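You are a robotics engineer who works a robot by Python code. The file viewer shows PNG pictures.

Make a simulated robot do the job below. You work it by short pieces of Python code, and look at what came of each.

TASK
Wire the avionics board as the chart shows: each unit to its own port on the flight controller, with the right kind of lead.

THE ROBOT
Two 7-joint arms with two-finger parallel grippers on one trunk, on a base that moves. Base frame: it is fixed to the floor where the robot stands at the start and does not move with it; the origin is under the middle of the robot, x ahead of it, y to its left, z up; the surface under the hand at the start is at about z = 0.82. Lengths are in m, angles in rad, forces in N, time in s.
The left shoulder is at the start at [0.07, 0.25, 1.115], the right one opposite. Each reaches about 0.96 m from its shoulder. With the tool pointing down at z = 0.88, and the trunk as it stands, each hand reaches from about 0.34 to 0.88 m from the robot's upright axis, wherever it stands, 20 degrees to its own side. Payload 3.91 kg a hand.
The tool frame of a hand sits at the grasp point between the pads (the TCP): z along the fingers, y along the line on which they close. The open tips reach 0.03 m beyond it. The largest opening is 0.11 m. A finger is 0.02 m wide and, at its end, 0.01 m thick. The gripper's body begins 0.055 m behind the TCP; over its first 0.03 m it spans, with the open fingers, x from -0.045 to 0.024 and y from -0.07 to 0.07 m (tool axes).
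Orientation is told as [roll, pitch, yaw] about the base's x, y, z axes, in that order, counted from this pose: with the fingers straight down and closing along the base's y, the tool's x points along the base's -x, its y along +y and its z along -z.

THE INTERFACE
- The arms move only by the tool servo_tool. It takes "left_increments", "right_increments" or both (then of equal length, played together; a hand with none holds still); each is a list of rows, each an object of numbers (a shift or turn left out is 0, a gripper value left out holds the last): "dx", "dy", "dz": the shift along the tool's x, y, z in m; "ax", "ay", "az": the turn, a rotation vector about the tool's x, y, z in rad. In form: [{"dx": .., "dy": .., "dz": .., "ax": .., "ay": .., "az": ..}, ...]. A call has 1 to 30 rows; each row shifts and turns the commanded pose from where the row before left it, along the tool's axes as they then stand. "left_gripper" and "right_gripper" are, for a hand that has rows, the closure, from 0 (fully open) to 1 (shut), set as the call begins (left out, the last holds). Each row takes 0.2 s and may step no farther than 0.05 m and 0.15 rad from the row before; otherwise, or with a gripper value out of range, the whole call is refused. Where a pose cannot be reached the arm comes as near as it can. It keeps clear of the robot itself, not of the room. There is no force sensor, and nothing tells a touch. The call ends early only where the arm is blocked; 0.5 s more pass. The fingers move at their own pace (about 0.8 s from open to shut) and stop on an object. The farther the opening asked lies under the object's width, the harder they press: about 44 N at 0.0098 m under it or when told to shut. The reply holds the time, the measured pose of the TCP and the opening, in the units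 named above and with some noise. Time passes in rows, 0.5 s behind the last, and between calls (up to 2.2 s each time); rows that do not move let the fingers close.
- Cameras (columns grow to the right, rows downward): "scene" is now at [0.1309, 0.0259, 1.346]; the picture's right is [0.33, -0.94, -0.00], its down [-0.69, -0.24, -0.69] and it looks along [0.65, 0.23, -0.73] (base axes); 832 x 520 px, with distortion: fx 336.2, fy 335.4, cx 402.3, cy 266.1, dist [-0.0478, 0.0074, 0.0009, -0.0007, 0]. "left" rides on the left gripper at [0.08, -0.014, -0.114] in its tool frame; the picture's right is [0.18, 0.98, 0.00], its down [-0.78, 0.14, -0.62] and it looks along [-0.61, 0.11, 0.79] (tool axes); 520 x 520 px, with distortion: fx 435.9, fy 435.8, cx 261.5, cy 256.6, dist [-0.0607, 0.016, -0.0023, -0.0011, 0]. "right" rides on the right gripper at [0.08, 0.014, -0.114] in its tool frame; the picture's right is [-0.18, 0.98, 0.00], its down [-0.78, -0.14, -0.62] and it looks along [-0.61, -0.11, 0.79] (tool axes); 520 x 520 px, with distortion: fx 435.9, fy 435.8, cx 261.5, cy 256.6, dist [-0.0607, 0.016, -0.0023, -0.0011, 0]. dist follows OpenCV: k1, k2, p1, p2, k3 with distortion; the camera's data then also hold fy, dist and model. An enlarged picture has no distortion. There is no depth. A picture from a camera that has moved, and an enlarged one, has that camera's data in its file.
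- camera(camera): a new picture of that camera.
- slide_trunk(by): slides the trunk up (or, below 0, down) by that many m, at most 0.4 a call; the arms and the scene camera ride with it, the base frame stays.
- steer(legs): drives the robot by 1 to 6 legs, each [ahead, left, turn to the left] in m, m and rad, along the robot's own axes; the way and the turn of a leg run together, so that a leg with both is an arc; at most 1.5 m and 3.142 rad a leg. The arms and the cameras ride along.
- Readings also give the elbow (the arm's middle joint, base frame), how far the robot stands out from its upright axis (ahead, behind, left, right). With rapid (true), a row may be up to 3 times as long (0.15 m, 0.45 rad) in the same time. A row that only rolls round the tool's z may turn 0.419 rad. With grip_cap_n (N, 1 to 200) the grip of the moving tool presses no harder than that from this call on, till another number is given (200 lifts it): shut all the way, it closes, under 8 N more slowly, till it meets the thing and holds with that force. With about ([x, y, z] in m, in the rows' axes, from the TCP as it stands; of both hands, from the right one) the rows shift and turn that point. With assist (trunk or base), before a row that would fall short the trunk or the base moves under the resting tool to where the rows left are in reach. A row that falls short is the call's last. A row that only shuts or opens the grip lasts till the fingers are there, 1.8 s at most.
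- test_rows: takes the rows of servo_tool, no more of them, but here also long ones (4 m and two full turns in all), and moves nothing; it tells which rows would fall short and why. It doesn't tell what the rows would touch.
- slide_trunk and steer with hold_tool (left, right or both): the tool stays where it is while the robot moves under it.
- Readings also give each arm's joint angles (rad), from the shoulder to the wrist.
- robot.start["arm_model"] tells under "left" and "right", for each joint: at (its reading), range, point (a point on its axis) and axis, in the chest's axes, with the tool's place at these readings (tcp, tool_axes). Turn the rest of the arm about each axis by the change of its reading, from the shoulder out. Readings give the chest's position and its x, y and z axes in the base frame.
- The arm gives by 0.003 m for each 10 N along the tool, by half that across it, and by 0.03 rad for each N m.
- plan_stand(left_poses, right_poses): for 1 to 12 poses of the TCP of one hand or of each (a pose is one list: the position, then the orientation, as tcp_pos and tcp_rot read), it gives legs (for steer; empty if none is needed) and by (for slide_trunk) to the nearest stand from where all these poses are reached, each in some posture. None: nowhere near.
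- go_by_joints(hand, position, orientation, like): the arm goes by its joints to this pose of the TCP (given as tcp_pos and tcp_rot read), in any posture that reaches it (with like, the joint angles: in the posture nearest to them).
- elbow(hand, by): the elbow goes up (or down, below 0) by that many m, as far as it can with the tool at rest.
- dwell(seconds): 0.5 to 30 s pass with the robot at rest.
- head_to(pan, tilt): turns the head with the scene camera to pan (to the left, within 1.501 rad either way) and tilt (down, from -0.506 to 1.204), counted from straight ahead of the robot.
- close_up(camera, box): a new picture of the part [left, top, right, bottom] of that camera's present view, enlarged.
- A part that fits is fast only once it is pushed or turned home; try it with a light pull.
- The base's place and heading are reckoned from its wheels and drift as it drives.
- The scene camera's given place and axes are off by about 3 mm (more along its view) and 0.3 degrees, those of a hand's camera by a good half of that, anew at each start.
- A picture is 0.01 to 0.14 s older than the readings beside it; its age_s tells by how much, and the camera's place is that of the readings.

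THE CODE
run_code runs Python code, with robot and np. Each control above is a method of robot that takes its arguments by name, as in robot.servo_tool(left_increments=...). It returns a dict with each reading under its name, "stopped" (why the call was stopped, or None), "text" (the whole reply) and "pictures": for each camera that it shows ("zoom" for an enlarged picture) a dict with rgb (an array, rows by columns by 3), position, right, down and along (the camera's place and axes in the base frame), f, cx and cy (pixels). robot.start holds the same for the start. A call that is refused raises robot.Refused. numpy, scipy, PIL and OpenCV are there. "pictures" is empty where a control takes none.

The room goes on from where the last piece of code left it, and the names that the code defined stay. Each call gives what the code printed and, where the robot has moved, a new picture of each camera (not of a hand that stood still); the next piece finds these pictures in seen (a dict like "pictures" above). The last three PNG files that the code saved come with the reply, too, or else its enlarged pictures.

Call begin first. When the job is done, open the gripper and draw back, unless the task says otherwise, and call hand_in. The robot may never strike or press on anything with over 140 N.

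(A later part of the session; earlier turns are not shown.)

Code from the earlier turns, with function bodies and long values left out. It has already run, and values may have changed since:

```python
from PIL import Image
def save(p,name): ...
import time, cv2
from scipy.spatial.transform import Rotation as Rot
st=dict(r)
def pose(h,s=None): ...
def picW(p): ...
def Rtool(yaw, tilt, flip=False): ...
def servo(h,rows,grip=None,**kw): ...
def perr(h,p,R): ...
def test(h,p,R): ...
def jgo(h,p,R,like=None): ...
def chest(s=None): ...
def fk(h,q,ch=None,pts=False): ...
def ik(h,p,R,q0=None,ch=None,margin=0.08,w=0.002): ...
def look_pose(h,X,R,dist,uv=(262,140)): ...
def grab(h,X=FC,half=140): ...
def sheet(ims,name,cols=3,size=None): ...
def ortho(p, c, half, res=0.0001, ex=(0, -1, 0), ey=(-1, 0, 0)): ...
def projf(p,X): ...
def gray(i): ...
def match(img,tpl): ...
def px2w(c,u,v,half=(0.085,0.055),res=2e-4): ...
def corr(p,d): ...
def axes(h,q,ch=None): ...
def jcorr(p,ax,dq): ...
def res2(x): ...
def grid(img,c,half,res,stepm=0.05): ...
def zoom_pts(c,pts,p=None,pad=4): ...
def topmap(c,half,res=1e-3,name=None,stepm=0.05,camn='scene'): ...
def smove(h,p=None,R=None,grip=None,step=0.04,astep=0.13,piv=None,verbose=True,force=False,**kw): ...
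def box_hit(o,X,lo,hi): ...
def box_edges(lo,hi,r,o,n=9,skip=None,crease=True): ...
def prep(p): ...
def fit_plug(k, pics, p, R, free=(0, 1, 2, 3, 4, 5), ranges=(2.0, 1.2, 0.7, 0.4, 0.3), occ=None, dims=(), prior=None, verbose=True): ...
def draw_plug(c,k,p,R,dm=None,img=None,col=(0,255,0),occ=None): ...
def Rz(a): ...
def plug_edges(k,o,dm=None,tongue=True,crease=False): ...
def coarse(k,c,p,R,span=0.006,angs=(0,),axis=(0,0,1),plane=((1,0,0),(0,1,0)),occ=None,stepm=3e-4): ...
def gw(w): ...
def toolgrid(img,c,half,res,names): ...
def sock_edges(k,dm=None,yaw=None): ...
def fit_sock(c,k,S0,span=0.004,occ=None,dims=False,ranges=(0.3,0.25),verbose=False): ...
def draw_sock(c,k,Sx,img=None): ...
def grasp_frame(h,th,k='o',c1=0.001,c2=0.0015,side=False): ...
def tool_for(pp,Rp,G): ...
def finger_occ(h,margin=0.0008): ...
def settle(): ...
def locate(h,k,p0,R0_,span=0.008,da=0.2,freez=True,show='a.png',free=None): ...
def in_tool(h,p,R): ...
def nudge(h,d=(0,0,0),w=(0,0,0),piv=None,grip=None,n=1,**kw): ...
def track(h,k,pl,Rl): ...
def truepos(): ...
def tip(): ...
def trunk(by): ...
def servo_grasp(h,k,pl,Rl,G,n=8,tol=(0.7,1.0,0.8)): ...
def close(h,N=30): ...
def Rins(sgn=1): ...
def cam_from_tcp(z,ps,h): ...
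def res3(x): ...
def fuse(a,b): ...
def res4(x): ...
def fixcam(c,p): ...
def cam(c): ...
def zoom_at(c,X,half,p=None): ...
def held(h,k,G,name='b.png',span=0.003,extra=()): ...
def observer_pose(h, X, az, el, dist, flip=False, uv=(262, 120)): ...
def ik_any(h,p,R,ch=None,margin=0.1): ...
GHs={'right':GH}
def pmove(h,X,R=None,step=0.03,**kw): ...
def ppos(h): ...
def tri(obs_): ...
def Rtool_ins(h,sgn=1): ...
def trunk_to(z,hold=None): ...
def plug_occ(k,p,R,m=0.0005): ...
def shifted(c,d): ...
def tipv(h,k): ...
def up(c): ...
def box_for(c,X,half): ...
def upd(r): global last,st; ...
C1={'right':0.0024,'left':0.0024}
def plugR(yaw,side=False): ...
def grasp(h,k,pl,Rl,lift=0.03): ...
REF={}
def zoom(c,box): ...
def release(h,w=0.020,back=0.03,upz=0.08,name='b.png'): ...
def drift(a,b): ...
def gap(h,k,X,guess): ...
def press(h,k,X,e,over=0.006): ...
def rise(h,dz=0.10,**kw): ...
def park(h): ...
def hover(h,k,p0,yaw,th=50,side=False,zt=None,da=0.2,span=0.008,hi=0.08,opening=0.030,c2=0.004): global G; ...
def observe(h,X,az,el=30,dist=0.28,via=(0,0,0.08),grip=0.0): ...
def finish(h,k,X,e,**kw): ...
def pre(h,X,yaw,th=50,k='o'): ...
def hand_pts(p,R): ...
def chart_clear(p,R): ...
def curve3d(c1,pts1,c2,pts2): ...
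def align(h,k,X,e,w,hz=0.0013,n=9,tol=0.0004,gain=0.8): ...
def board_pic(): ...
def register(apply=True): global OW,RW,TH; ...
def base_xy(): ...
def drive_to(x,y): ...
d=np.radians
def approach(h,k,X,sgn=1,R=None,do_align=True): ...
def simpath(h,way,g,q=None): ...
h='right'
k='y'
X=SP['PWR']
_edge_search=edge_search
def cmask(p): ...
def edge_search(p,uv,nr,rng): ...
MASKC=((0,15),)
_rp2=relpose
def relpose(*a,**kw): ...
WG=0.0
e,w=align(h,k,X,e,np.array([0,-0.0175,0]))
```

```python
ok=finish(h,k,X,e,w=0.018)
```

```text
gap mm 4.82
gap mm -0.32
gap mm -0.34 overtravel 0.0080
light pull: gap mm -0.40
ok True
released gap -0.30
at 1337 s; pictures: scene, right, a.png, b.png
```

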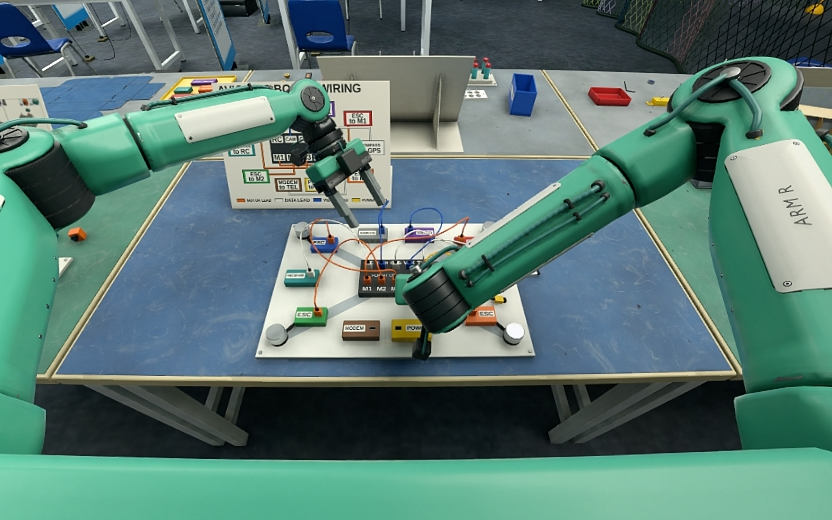

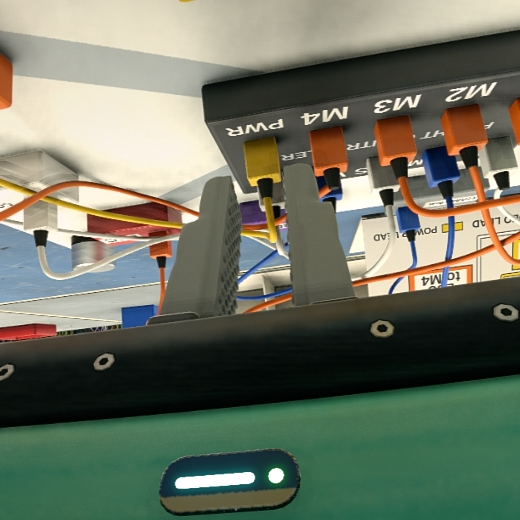

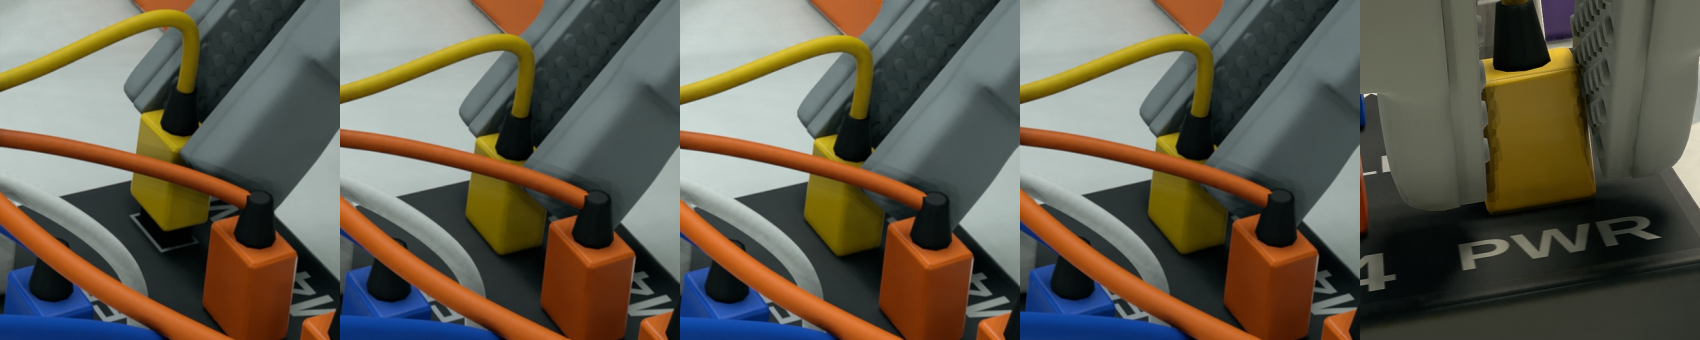

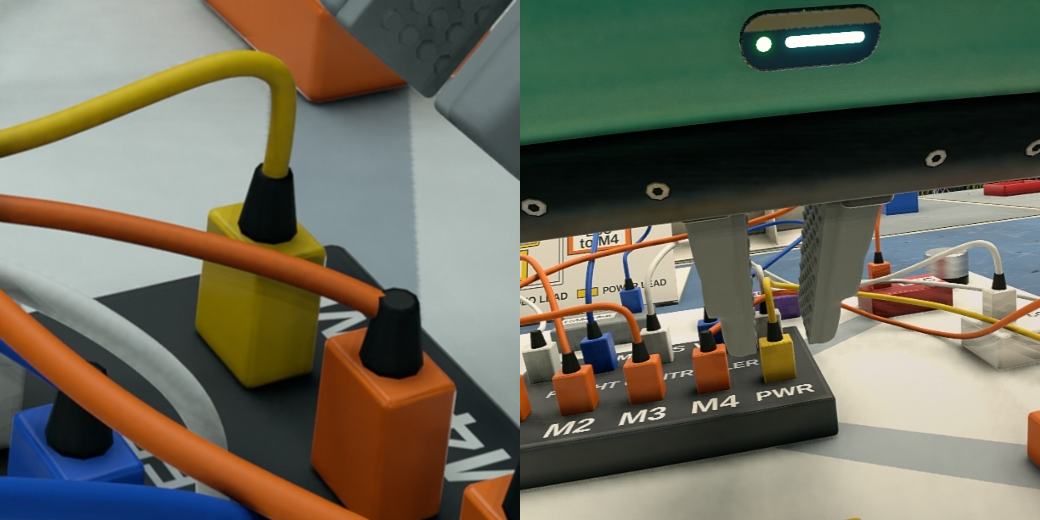

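```python
MASKC=None; WG=1.0
servo(h,[dict(dz=-0.015)]*2)
rise('left',0.10); rise('right',0.12); park('left'); park('right')
z=zoom('scene',[380,200,580,360]); save(z,'z.png')
topmap([0.53,-0.20,0.835],(0.16,0.13),0.0004,'t.png')
```

```text
at 1348 s; pictures: scene, right, left, z.png, t.png
```

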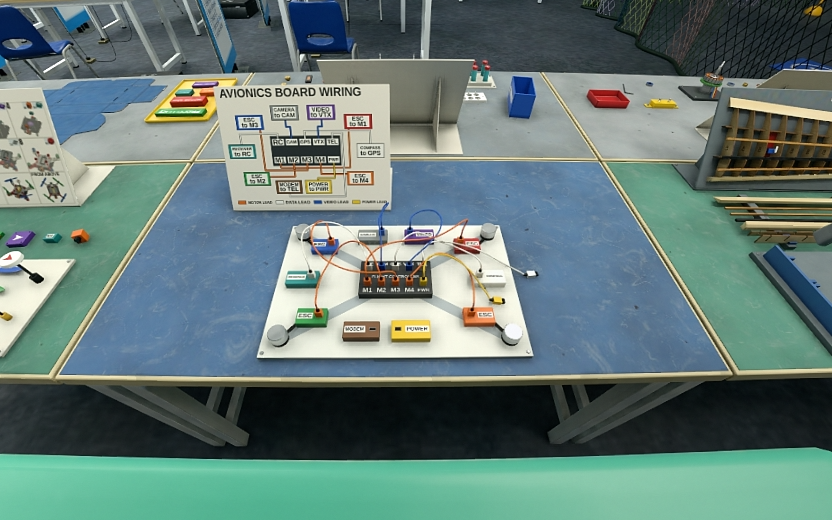

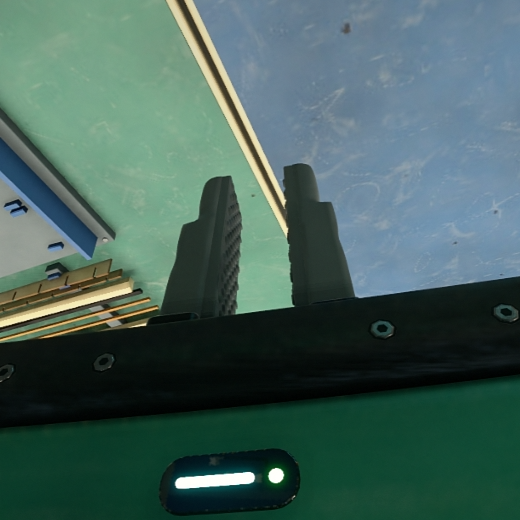

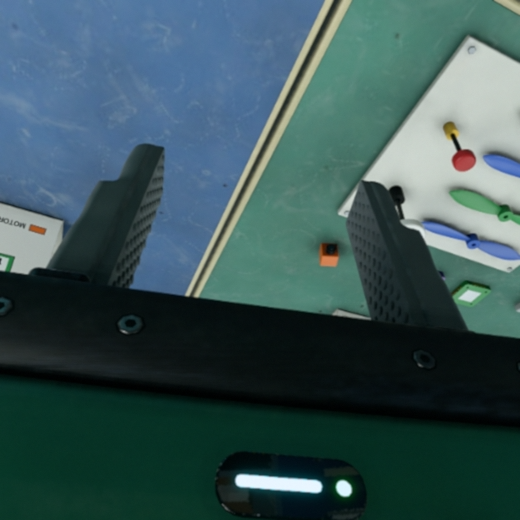

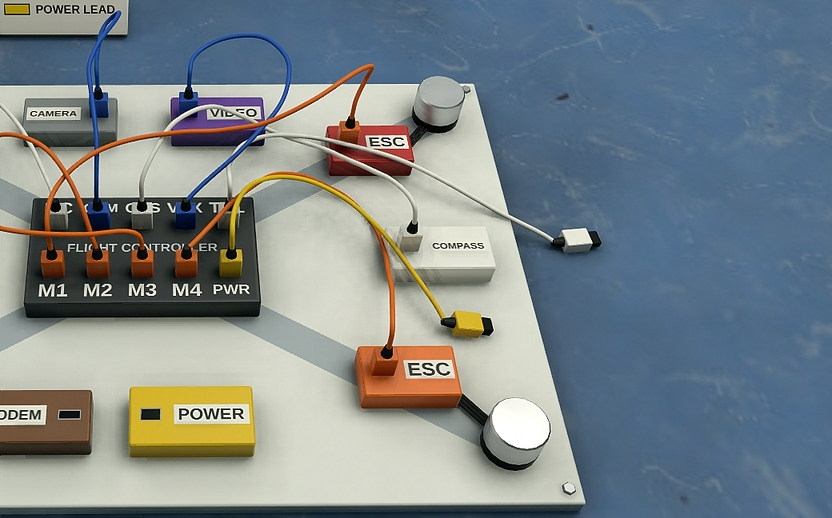

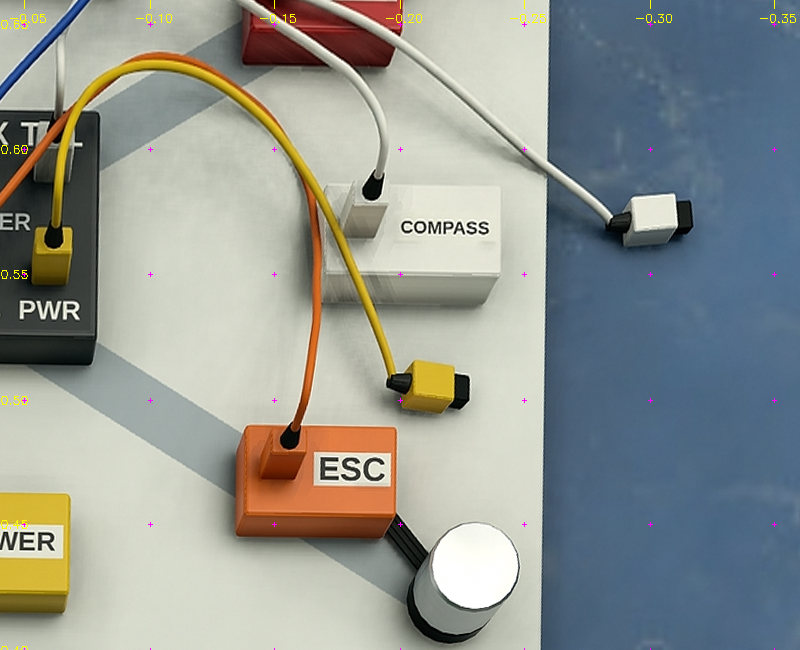

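```python
h='right';k='y'; yaw=d(-97)
Gm=grasp_frame(h,d(46),k,C1[h],0.004)
simpath('right',[([0.50,-0.24,1.0],Rtool(d(83),d(-35))),([0.503,-0.2195,0.835],Rtool(d(83),d(-46))),([0.49,-0.19,0.95],Rtool(d(70),d(-5))),([0.44,-0.10,1.0],Rtool(d(20),d(25))),([0.436,-0.005,0.93],Rtool(0,d(46))),([0.436,-0.005,0.85],Rtool(0,d(46))),([0.40,-0.005,0.89],Rtool(0,d(46))),([0.40,-0.005,1.0],Rtool(0,d(30)))],Gm)
smove(h,*pre(h,[0.50,-0.24,1.02],yaw,th=35,k='y'),grip=gw(0.026))
G=Gm; pl=np.array([0.503,-0.2195,0.835]); Rl=plugR(yaw)
smove(h,*tool_for(pl+[0,0,0.09],Rl,G))
smove(h,*tool_for(pl+[0,0,0.035],Rl,G),step=0.015)
pl,Rl=locate(h,k,pl,Rl,span=0.007,da=0.2)
```

```text
[0.5, -0.24, 1.0] [ 1.96  0.48 -2.08  1.92  1.72 -1.77 -0.15] 0.0000
[0.503, -0.2195, 0.835] [ 1.65  0.23 -2.25  1.68  1.56 -1.71 -0.03] 0.0000
[0.49, -0.19, 0.95] [ 1.84  0.7  -1.95  2.02  1.67 -1.38  0.04] 0.0000
[0.44, -0.1, 1.0] [ 1.86  0.68 -1.82  2.41  1.23 -1.28  1.45] 0.0000
[0.436, -0.005, 0.93] [ 1.61  0.15 -1.96  2.33  0.69 -1.77  2.23] 0.0000
[0.436, -0.005, 0.85] [ 1.48  0.12 -2.12  2.23  0.52 -1.72  2.29] 0.0000
[0.4, -0.005, 0.89] [ 1.51  0.08 -2.04  2.34  0.6  -1.85  2.33] 0.0000
[0.4, -0.005, 1.0] [ 1.65  0.24 -1.63  2.35  1.15 -1.75  2.08] 0.0000
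right at [ 0.4995 -0.2121  1.0484] err mm [ 4.1  1.3 -0.7] mrad [-1.  3. -4.] w 0.026 q [2.002, 0.489, -2.07, 1.948, 1.749, -1.784, -0.141]
right at [ 0.5082 -0.1848  0.9514] err mm [-1.2 -2.4 -1. ] mrad [1. 4. 7.] w 0.026 q [1.829, 0.278, -2.196, 1.799, 1.676, -1.787, -0.042]
right at [ 0.5081 -0.1896  0.8951] err mm [-1.1  2.4  0.3] mrad [ 1. -7. -3.] w 0.026 q [1.74, 0.255, -2.246, 1.752, 1.613, -1.726, -0.037]
fit y n 49 median mm 0.026 inl 0.88 {}
plug fixed-z [ 0.503  -0.2214  0.835 ] free [ 0.503  -0.2208  0.8371] yaw deg -90.5 a_z 0.000
at 1354 s; pictures: scene, right, a.png
```

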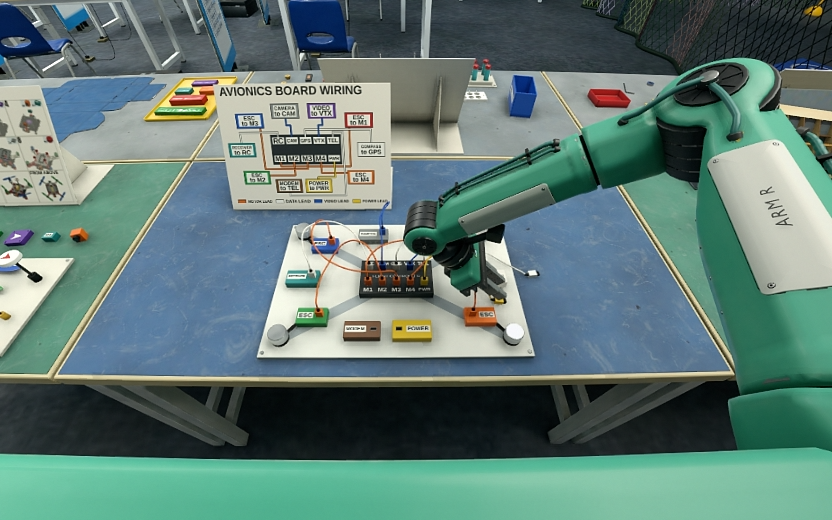

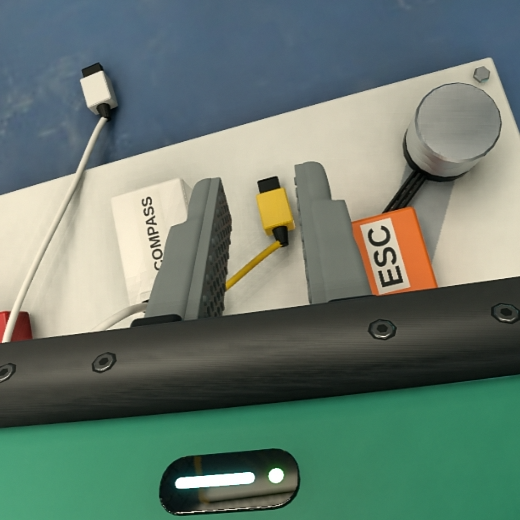

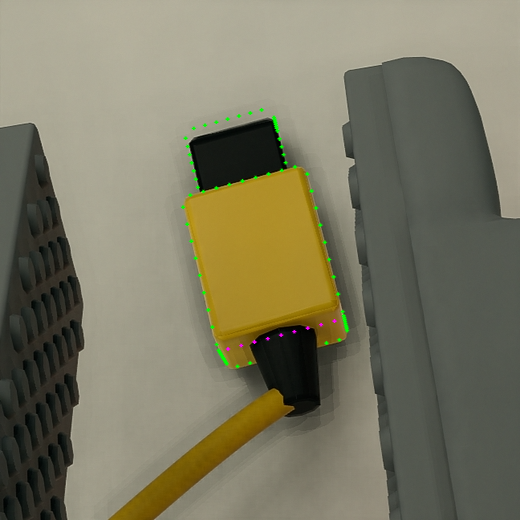

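```python
z=zoom_at(h,pl-Rl[:,0]*0.006,62); occ=finger_occ(h)
res_=[]
for pit in (0,7,14):
    R1=Rl@Rot.from_euler('y',d(pit)).as_matrix()
    p1,R1=coarse(k,z,pl,R1,span=0.003,angs=(-0.1,-0.05,0,0.05),occ=occ,stepm=3e-4)
    p1,R1,_=fit_plug(k,[z],p1,R1,ranges=(.8,.5,.3,.3),occ=occ)
    print(pit,p1,Rot.from_matrix(R1).as_euler('ZYX',degrees=True)); res_.append((p1,R1))
sheet([draw_plug(z,k,*r,occ=occ) for r in res_],'a.png',3,500)
```

```text
fit y n 72 median mm 0.021 inl 1.00 {}
0 [ 0.503  -0.2206  0.8351] [-90.4866  10.7118   0.1004]
fit y n 72 median mm 0.021 inl 1.00 {}
7 [ 0.503  -0.2206  0.8351] [-90.4866  10.7117   0.1005]
fit y n 72 median mm 0.021 inl 1.00 {}
14 [ 0.503  -0.2206  0.8351] [-90.4866  10.7117   0.1005]
at 1354 s; pictures: a.png
```

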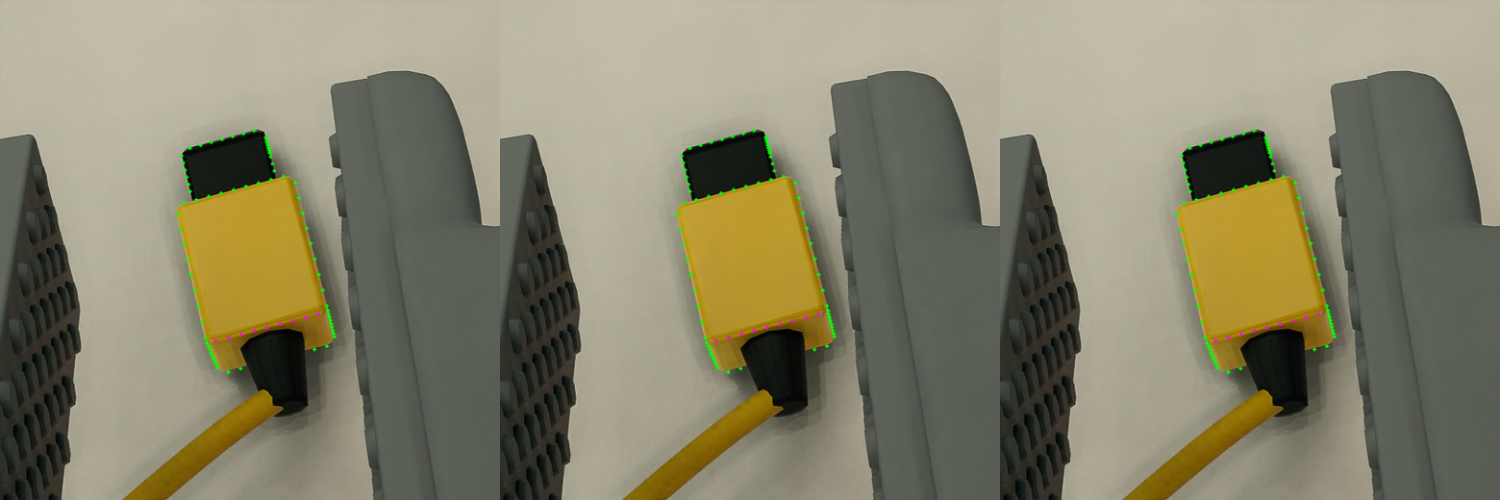

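```python
pl,Rl=res_[0]
def flat(R): return plugR(np.arctan2(R[1,0],R[0,0]))
def look(h,k,pl,Rl,span=0.004):
    z=zoom_at(h,pl-Rl[:,0]*0.006,62); occ=finger_occ(h)
    p,R=coarse(k,z,pl,Rl,span=span,angs=(-0.1,-0.05,0,0.05,0.1),occ=occ,stepm=4e-4)
    p,R,_=fit_plug(k,[z],p,R,ranges=(.8,.5,.3,.3),occ=occ)
    q,Q=pose(h); dd=p-(q+Q@G[0]); F=flat(R)
    print(np.round(p,4),np.round(Rot.from_matrix(R).as_euler('ZYX',degrees=True),1),'err a,side,z',np.round(F.T@dd*1e3,1))
    return p,R,dd,draw_plug(z,k,p,R,occ=occ)
ims=[]
smove(h,*tool_for(pl+[0,0,0.015],flat(Rl),G),step=0.008,grip=gw(0.024),verbose=False)
pl,Rl,dd,im=look(h,k,pl,Rl); ims.append(im)
smove(h,*tool_for(pl+[0,0,0.005],flat(Rl),G),step=0.005,verbose=False)
pl,Rl,dd,im=look(h,k,pl,Rl); ims.append(im)
sheet(ims,'a.png')
```

```text
fit y n 71 median mm 0.025 inl 0.94 {}
[ 0.5034 -0.2207  0.835 ] [-90.5  10.6  -0.6] err a,side,z [  0.3   0.6 -14.2]
fit y n 71 median mm 0.025 inl 0.97 {}
[ 0.5016 -0.2207  0.8346] [-90.7  10.4  -0.7] err a,side,z [ -0.2   0.4 -10.1]
at 1356 s; pictures: scene, right, a.png
```

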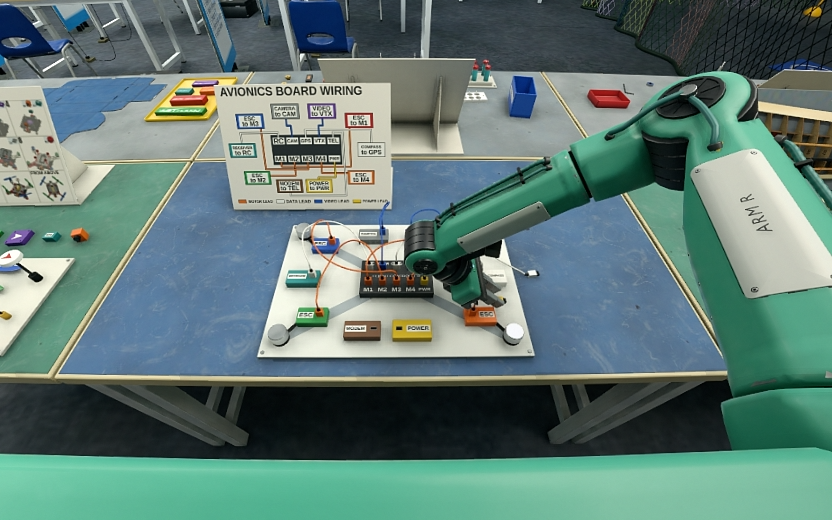

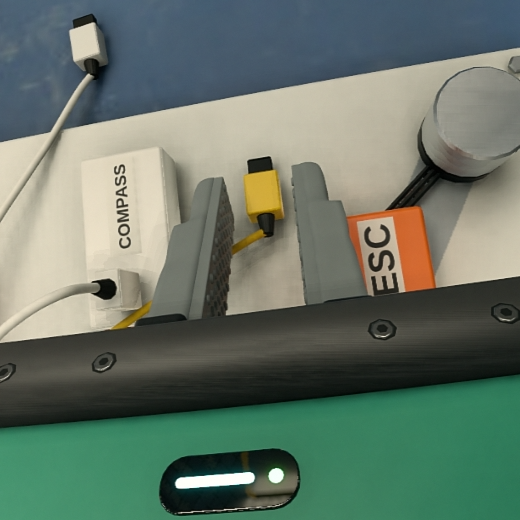

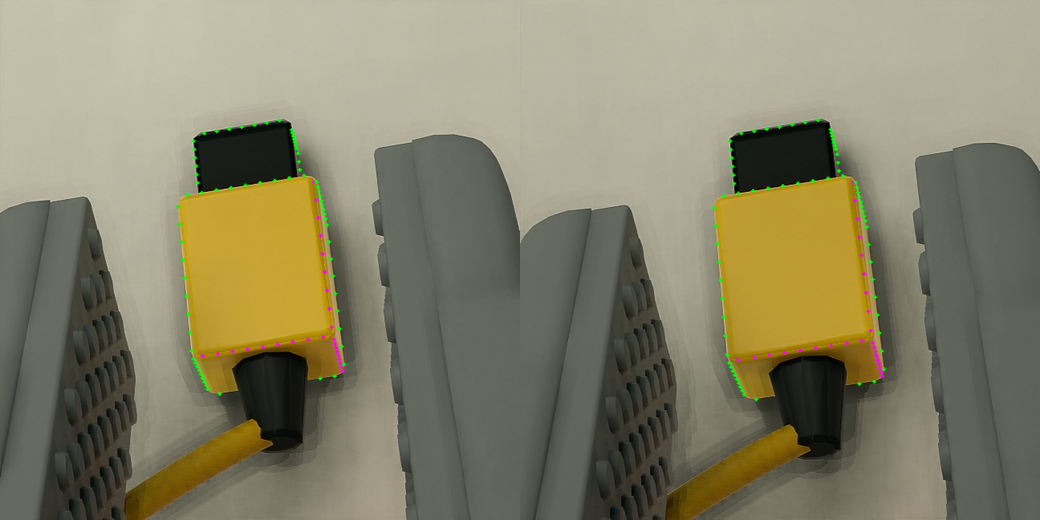

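```python
print(st['text'][:900])
save(zoom('scene',[430,255,540,335]),'z.png')
observe('left',np.array([0.49,-0.16,0.87]),150,el=14,dist=.40,via=(0,0.06,0.08),grip=gw(0.09)) if False else None
for az,el,di in ((140,15,.42),(120,15,.45),(160,15,.35)):
    p,R=observer_pose('left',np.array([0.49,-0.16,0.87]),d(az),d(el),di); print(az,np.round(p,3),np.round(hand_pts(p,R).min(0),3),test('left',p,R)[:100])
```

```text
clock: 1356.4
left_tcp_pos: [0.1738, 0.6171, 1.1502]
left_tcp_rot: [-0.002, -0.199, 0.594]
left_width: 0.0696
left_joint angles: [2.061, 1.744, -1.593, 1.981, 1.59, -1.847, 0.44]
left_elbow: [-0.1873, 0.536, 1.1741]
right_tcp_pos: [0.5663, -0.0535, 0.8699]
right_tcp_rot: [0.002, 0.81, 1.957]
right_width: 0.024
right_joint angles: [1.705, 0.23, -2.276, 1.775, 1.515, -1.691, -0.059]
right_elbow: [0.585, -0.2068, 1.2364]
right joints allow a turn about the tool's z of: [3.142, -2.793]
trunk travel left (down, up): [-0.634, 0.306]
robot x, y, heading: [0.03, -0.0755, 0.382]
stands out: [0.56, 0.29, 0.712, 0.4]
chest position: [0.0343, -0.0741, 1.1967]
chest axes: [[0.9271, 0.3748, -0.0019], [-0.3748, 0.9271, -0.0019], [0.0011, 0.0025, 1.0]]
head pan, tilt: [-0.002, 0.899]
140 [0.279 0.002 0.976] [ 0.123 -0.023  0.952] left hand would fall short: row 3, 4, 5, 6, 7 (row 3: joint 4 at its end (1 is at the shoulder); sho
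120 [0.33  0.088 0.984] [0.213 0.086 0.96 ] left hand would fall short: row 3, 4, 5, 6 (row 3: joint 4 at its end (1 is at the shoulder); short 
160 [ 0.301 -0.099  0.958] [ 0.126 -0.143  0.934] left hand would fall short: row 3, 4, 5, 6, 7, 8 (row 3: joint 4 at its end (1 is at the shoulder);
at 1356 s; pictures: scene, z.png
```

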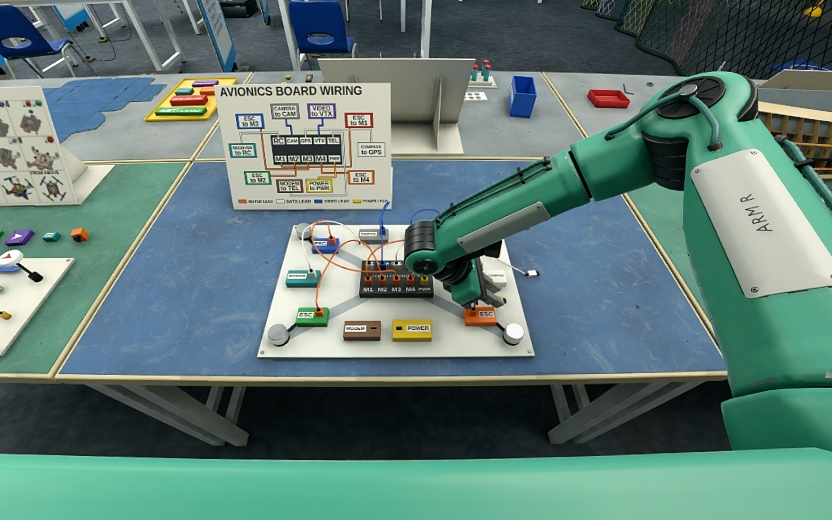

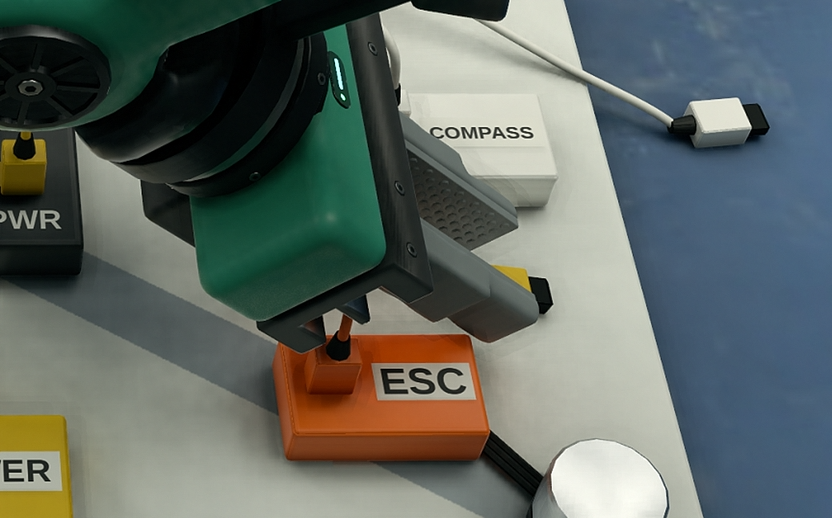

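```python
p0=pose(h)[0]; nudge(h,[0,0,0.004],n=1); print('up 4:',np.round((pose(h)[0]-p0)*1e3,1))
nudge(h,[0,0,0.012],n=2); print('up 16:',np.round((pose(h)[0]-p0)*1e3,1))
G=grasp_frame(h,d(37),k,C1[h],0.0045)
smove(h,*tool_for(pl+[0,0,0.022],flat(Rl),G),step=0.008)
pl,Rl,dd,im=look(h,k,pl,Rl); ims=[im]
nudge(h,dd+[0,0,0.008],n=3)
pl,Rl,dd,im=look(h,k,pl,Rl); ims.append(im)
sheet(ims,'a.png'); save(zoom('scene',[430,255,540,335]),'z.png')
```

```text
up 4: [ 0.1 -0.   0. ]
up 16: [ 0.7 -0.1 11.2]
right at [ 0.502  -0.1906  0.8843] err mm [-0.   0.4 -0.3] mrad [ 1.  4. -1.] w 0.0239 q [1.738, 0.333, -2.225, 1.854, 1.503, -1.597, -0.077]
fit y n 75 median mm 0.027 inl 0.92 {}
[ 0.503  -0.2193  0.8351] [-90.3  10.   -0.1] err a,side,z [ -1.9   1.2 -21.9]
fit y n 73 median mm 0.023 inl 0.93 {}
[ 0.5025 -0.2209  0.8354] [-90.5  10.1  -0.4] err a,side,z [  0.1   0.3 -12. ]
at 1359 s; pictures: scene, right, a.png, z.png
```

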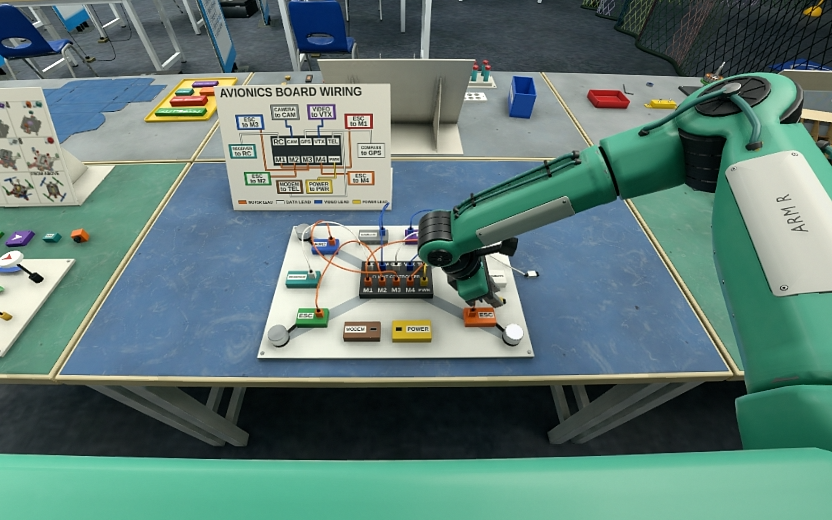

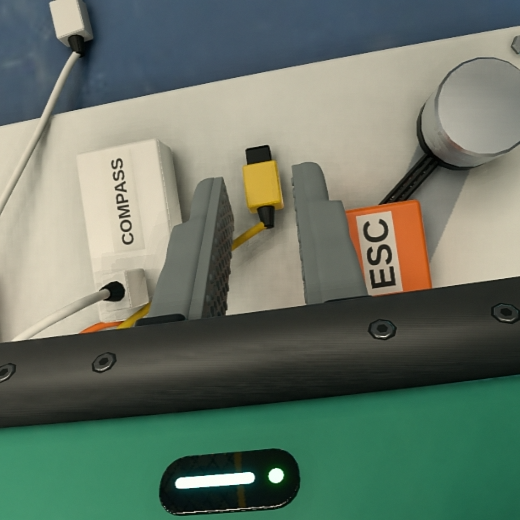

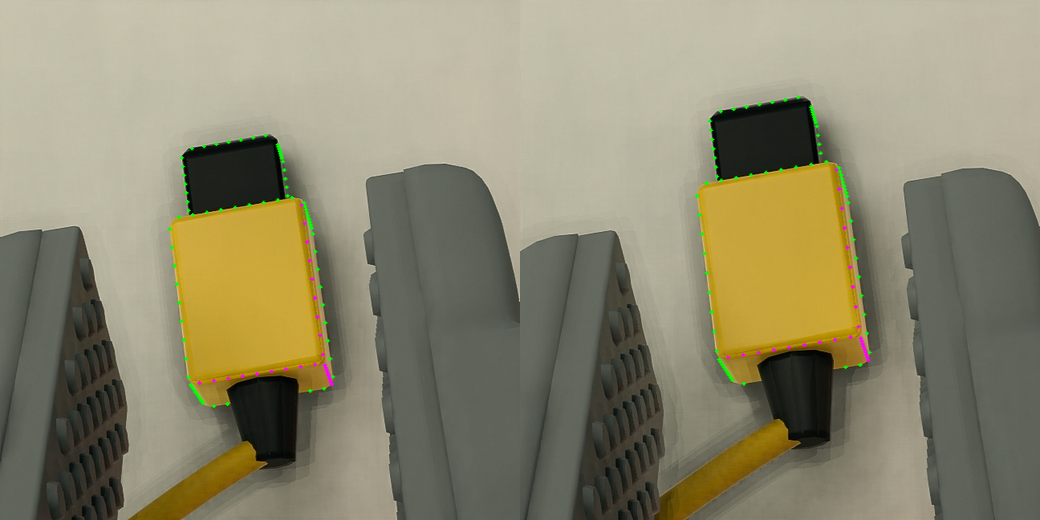

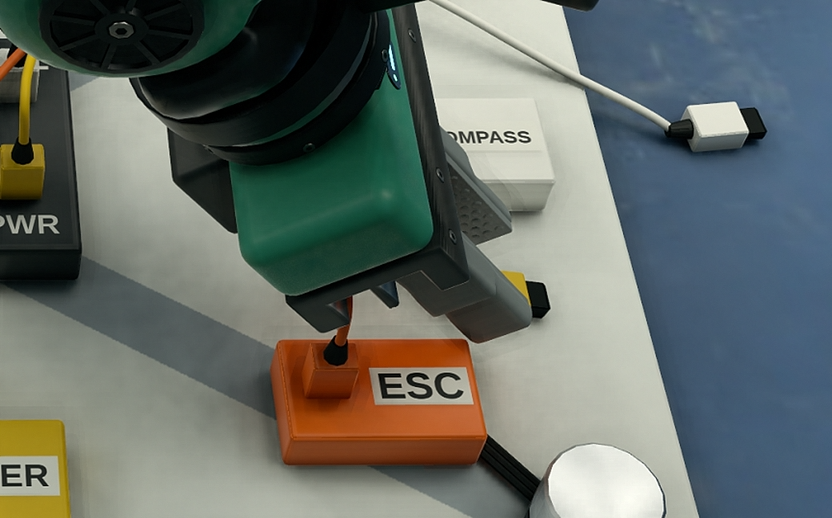

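```python
nudge(h,[0,0,0.035],n=4)
G=grasp_frame(h,d(0),k,C1[h],0.002); print(G[0])
G46=grasp_frame(h,d(46),k,C1[h],0.004)
simpath('right',[([0.503,-0.2206,0.835],Rtool(d(90),0)),([0.49,-0.2,0.96],Rtool(d(90),0)),([0.41,-0.14,0.96],Rtool(d(90),0)),([0.402,-0.16,0.835],Rtool(d(90),0))],G)
simpath('right',[([0.402,-0.16,0.90],Rtool(d(90),d(-46))),([0.402,-0.16,0.835],Rtool(d(90),d(-46))),([0.41,-0.14,0.93],Rtool(d(60),d(-5))),([0.436,-0.03,0.94],Rtool(d(10),d(35)))],G46)
smove(h,*tool_for(pl+[0,0,0.04],flat(Rl),G),step=0.01)
pl,Rl,dd,im=look(h,k,pl,Rl); Image.fromarray(im).save('a.png')
save(zoom('scene',[430,255,540,335]),'z.png')
```

```text
[0.012  0.     0.0274]
[0.503, -0.2206, 0.835] [ 1.66  0.73 -2.11  1.96  1.45 -1.11 -0.34] 0.0000
[0.49, -0.2, 0.96] [ 1.87  0.76 -1.99  2.07  1.66 -1.28 -0.33] 0.0000
[0.41, -0.14, 0.96] [ 1.87  0.64 -1.97  2.26  1.63 -1.25 -0.01] 0.0000
[0.402, -0.16, 0.835] [ 1.65  0.63 -2.13  2.21  1.3  -1.12  0.05] 0.0000
[0.402, -0.16, 0.9] [ 1.76  0.13 -2.16  2.    1.7  -1.76  0.22] 0.0000
[0.402, -0.16, 0.835] [ 1.64  0.09 -2.24  1.92  1.6  -1.7   0.23] 0.0000
[0.41, -0.14, 0.93] [ 1.8   0.61 -1.95  2.21  1.63 -1.34  0.5 ] 0.0000
[0.436, -0.03, 0.94] [ 1.63  0.37 -1.87  2.39  0.82 -1.53  1.92] 0.0000
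right at [ 0.5033 -0.2094  0.9023] err mm [-0.7  0.5  0.5] mrad [-1.  2.  4.] w 0.0239 q [1.728, 0.77, -2.065, 2.012, 1.503, -1.171, -0.339]
fit y n 49 median mm 0.007 inl 0.98 {}
[ 0.5035 -0.2188  0.8361] [-90.4  13.1   0.1] err a,side,z [ -2.6   0.3 -38.7]
at 1362 s; pictures: scene, right, a.png, z.png
```

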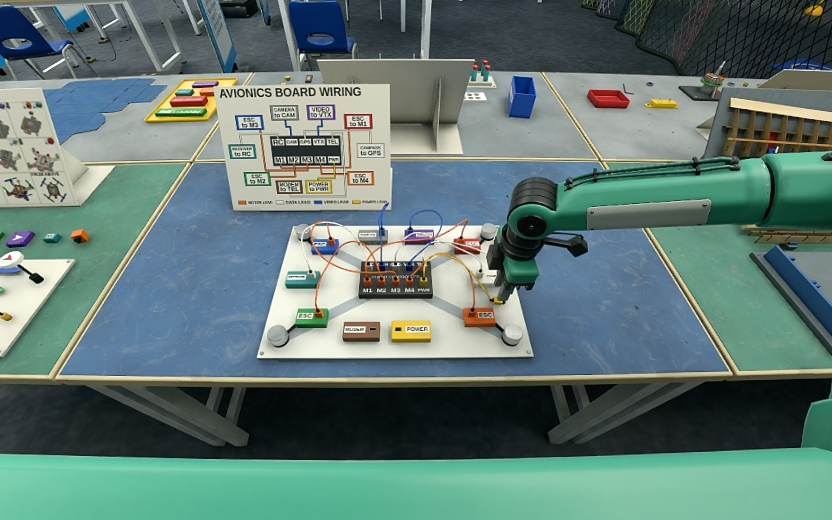

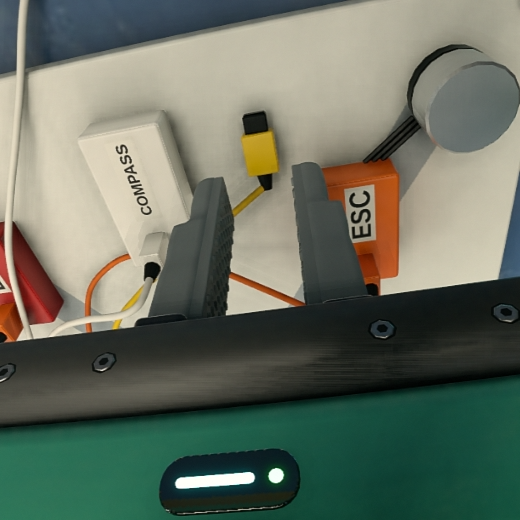

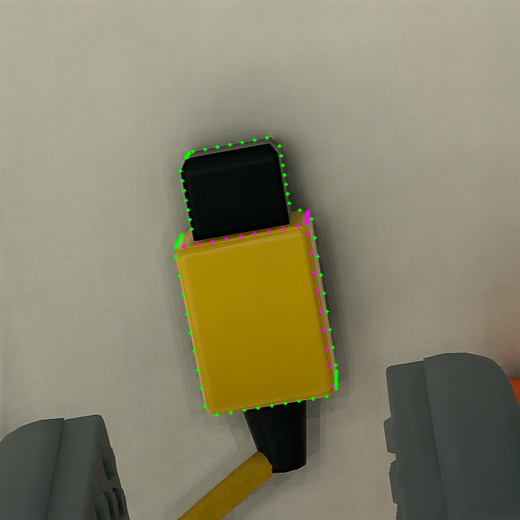

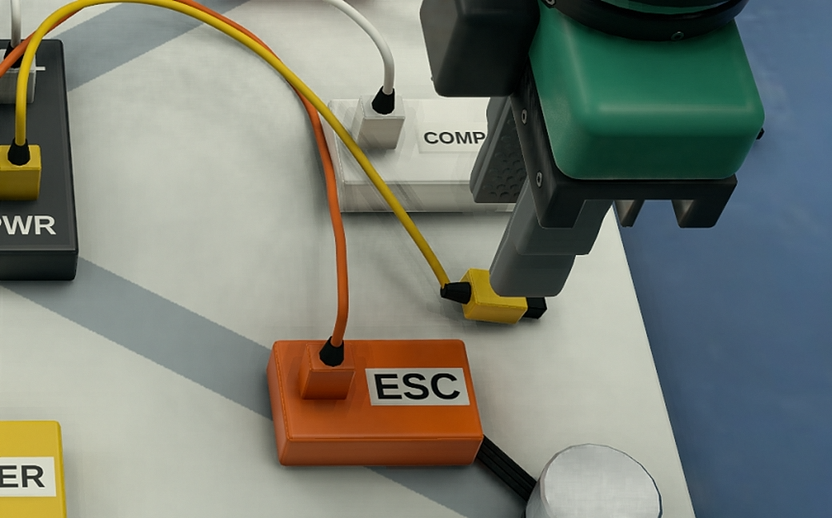

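```python
G=grasp_frame(h,d(0),k,C1[h],0.0005)
smove(h,*tool_for(np.r_[pl[0],-0.2203,0.835+0.014],flat(Rl),G),step=0.008,grip=gw(0.023))
pl,Rl,dd,im=look(h,k,pl,Rl); ims=[im]
nudge(h,dd+[0,0,0.005],n=2)
pl,Rl,dd,im=look(h,k,pl,Rl); ims.append(im)
sheet(ims,'a.png'); save(zoom('scene',[430,255,540,335]),'z.png')
```

```text
right at [ 0.5028 -0.2103  0.8758] err mm [0.8 0.5 0.6] mrad [-1. -8.  3.] w 0.0239 q [1.691, 0.747, -2.101, 1.981, 1.473, -1.124, -0.337]
fit y n 59 median mm 0.009 inl 1.00 {}
[ 0.5022 -0.2196  0.8347] [-90.5  12.6  -0.5] err a,side,z [ -1.2  -0.3 -13.7]
fit y n 67 median mm 0.017 inl 0.99 {}
[ 0.5027 -0.2189  0.8345] [-90.5  12.4  -0.6] err a,side,z [ 0.4  0.5 -6.1]
at 1364 s; pictures: scene, right, a.png, z.png
```

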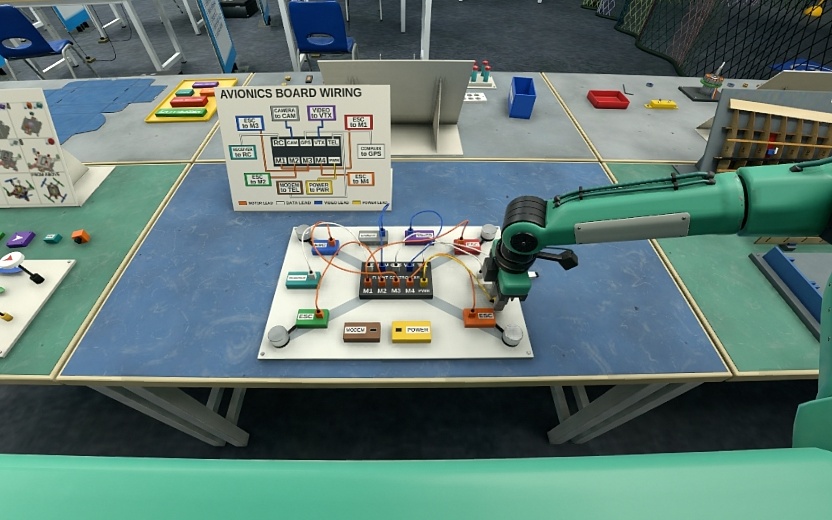

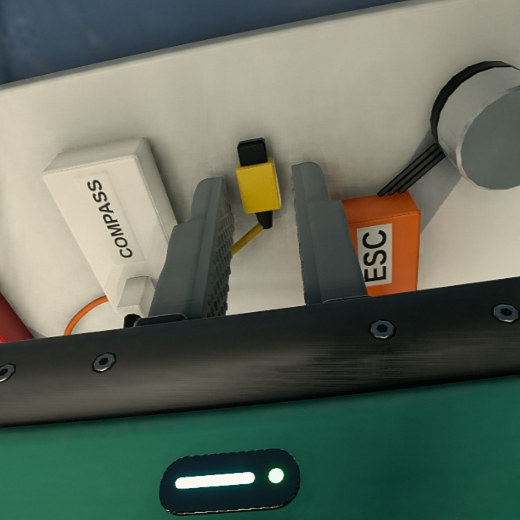

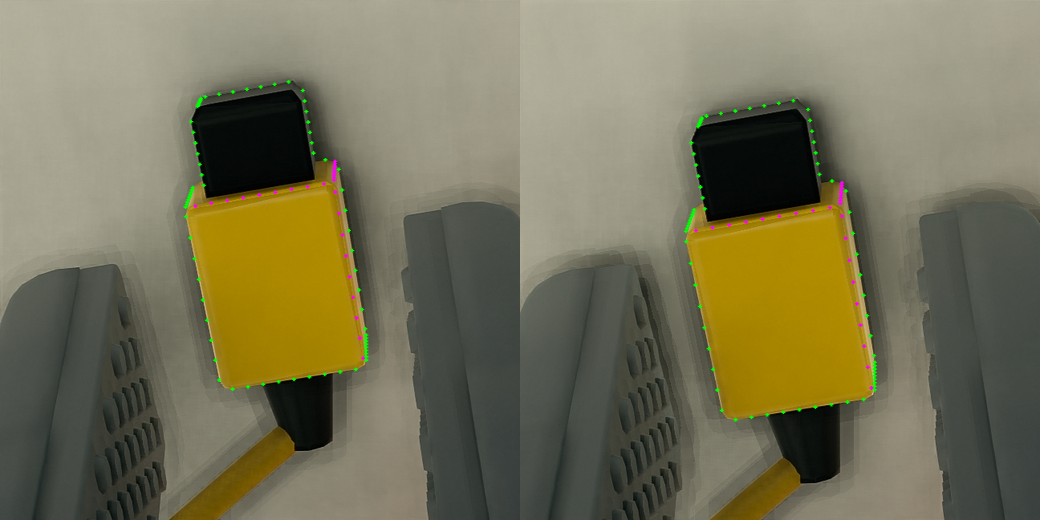

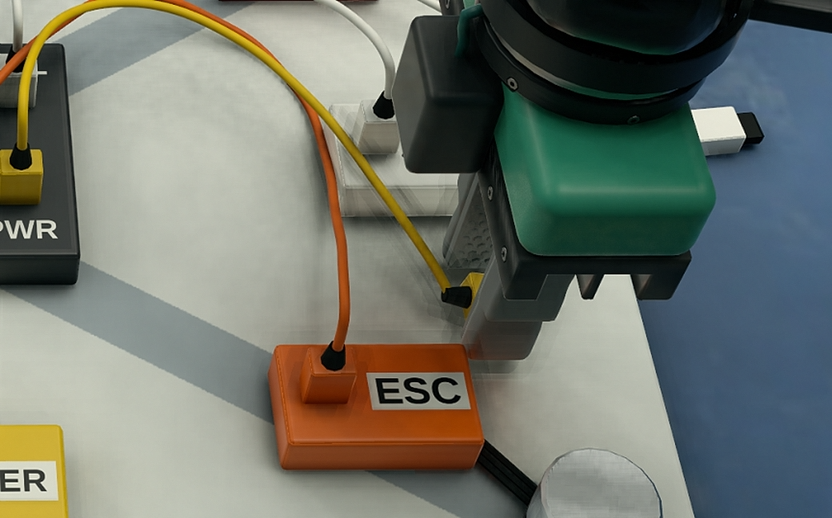

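```python
nudge(h,dd+[0,0,0.0015],n=2)
pl,Rl,dd,im=look(h,k,pl,Rl,span=0.002)
gin=in_tool(h,pl,Rl); gin[0][1]=0
close(h); nudge(h,[0,0,0.02],n=3); GHs[h]=held(h,k,gin)
Rp=plugR(d(-90))@GHs[h][1].T
pmove(h,[0.495,-0.20,0.955],Rp,step=0.02)
pmove(h,[0.42,-0.15,0.955],Rp,step=0.02)
pmove(h,[0.403,-0.16,0.86],Rp,step=0.015)
save(zoom('scene',[390,240,560,370]),'z.png')
```

```text
fit y n 67 median mm 0.021 inl 0.99 {}
[ 0.5022 -0.2204  0.8351] [-90.5  12.3  -0.7] err a,side,z [ 0.1 -0.  -0.8]
fit y n 31 median mm 0.042 inl 0.97 {}
held: in tool [ 0.0099 -0.0002  0.0282] slip mm (a,w,t) [-0.65  0.23 -0.2 ] turn deg [2.4 1.1 0.1] width 0.0129
right at [ 0.4956 -0.182   0.98  ] err mm [ 0.2 -1.8  0.1] mrad [ 2.  3. -3.] w 0.0129 q [1.881, 0.6, -2.035, 2.007, 1.663, -1.445, -0.248]
right at [ 0.4206 -0.1341  0.9795] err mm [0.2 0.3 0.6] mrad [ 3. -4. -4.] w 0.0129 q [1.874, 0.504, -1.998, 2.171, 1.684, -1.431, 0.003]
right at [ 0.4033 -0.1437  0.8852] err mm [ 0.6 -0.1 -0.1] mrad [-4.  4.  4.] w 0.0129 q [1.717, 0.483, -2.128, 2.173, 1.454, -1.321, 0.101]
at 1372 s; pictures: scene, right, b.png, z.png
```

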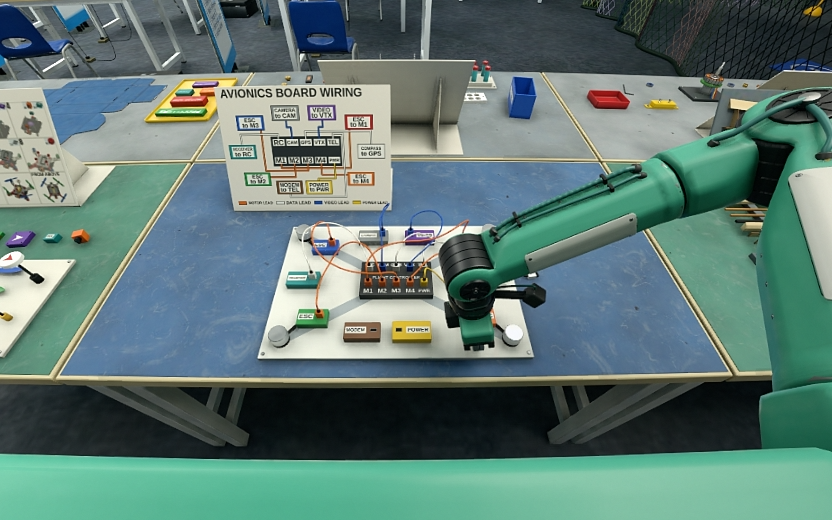

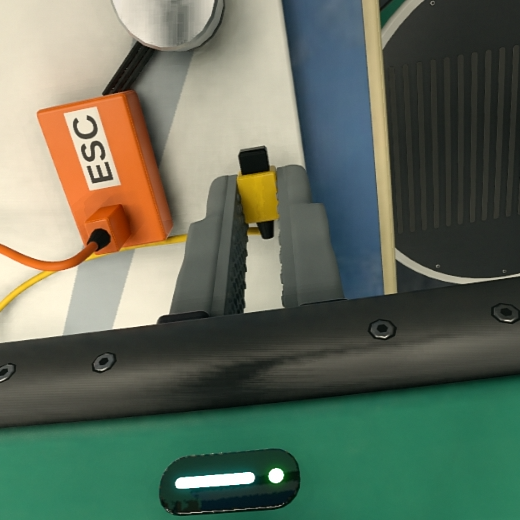

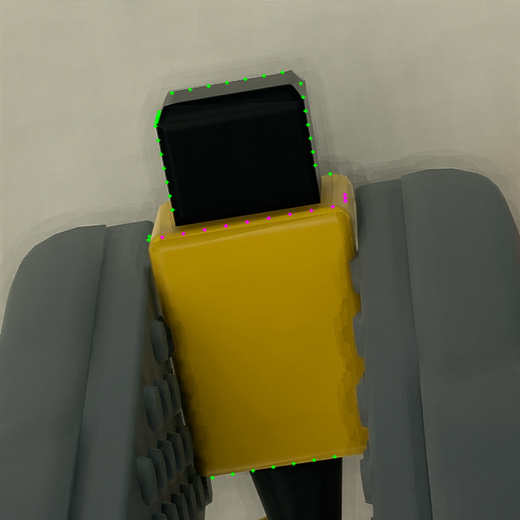

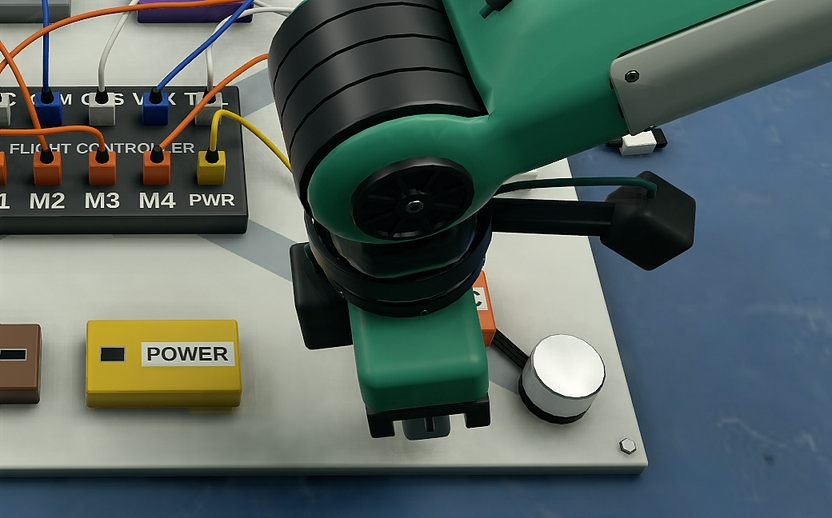

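```python
pmove(h,[0.402,-0.135,0.855],Rp,step=0.012)
pmove(h,[0.402,-0.135,0.8368],Rp,step=0.007)
servo(h,[dict(dx=0.0)],grip=gw(0.026)); nudge(h,[0,0,0.03],n=3)
G=GHs[h]
pl,Rl,dd,im=look(h,k,np.array([0.402,-0.135,0.835]),plugR(d(-90)),span=0.008); Image.fromarray(im).save('a.png')
```

```text
right at [ 0.4024 -0.1191  0.8803] err mm [ 0.4  0.3 -0.2] mrad [-5.  2.  3.] w 0.0129 q [1.691, 0.415, -2.103, 2.138, 1.466, -1.328, 0.136]
right at [ 0.4035 -0.1181  0.8649] err mm [-0.6 -0.7 -3. ] mrad [ 9.  3. -7.] w 0.0129 q [1.663, 0.391, -2.133, 2.108, 1.435, -1.312, 0.138]
fit y n 50 median mm 0.013 inl 1.00 {}
[ 0.4019 -0.1348  0.8361] [-96.1   1.2  -0.3] err a,side,z [ -0.8  -0.6 -30.7]
at 1375 s; pictures: scene, right, a.png
```

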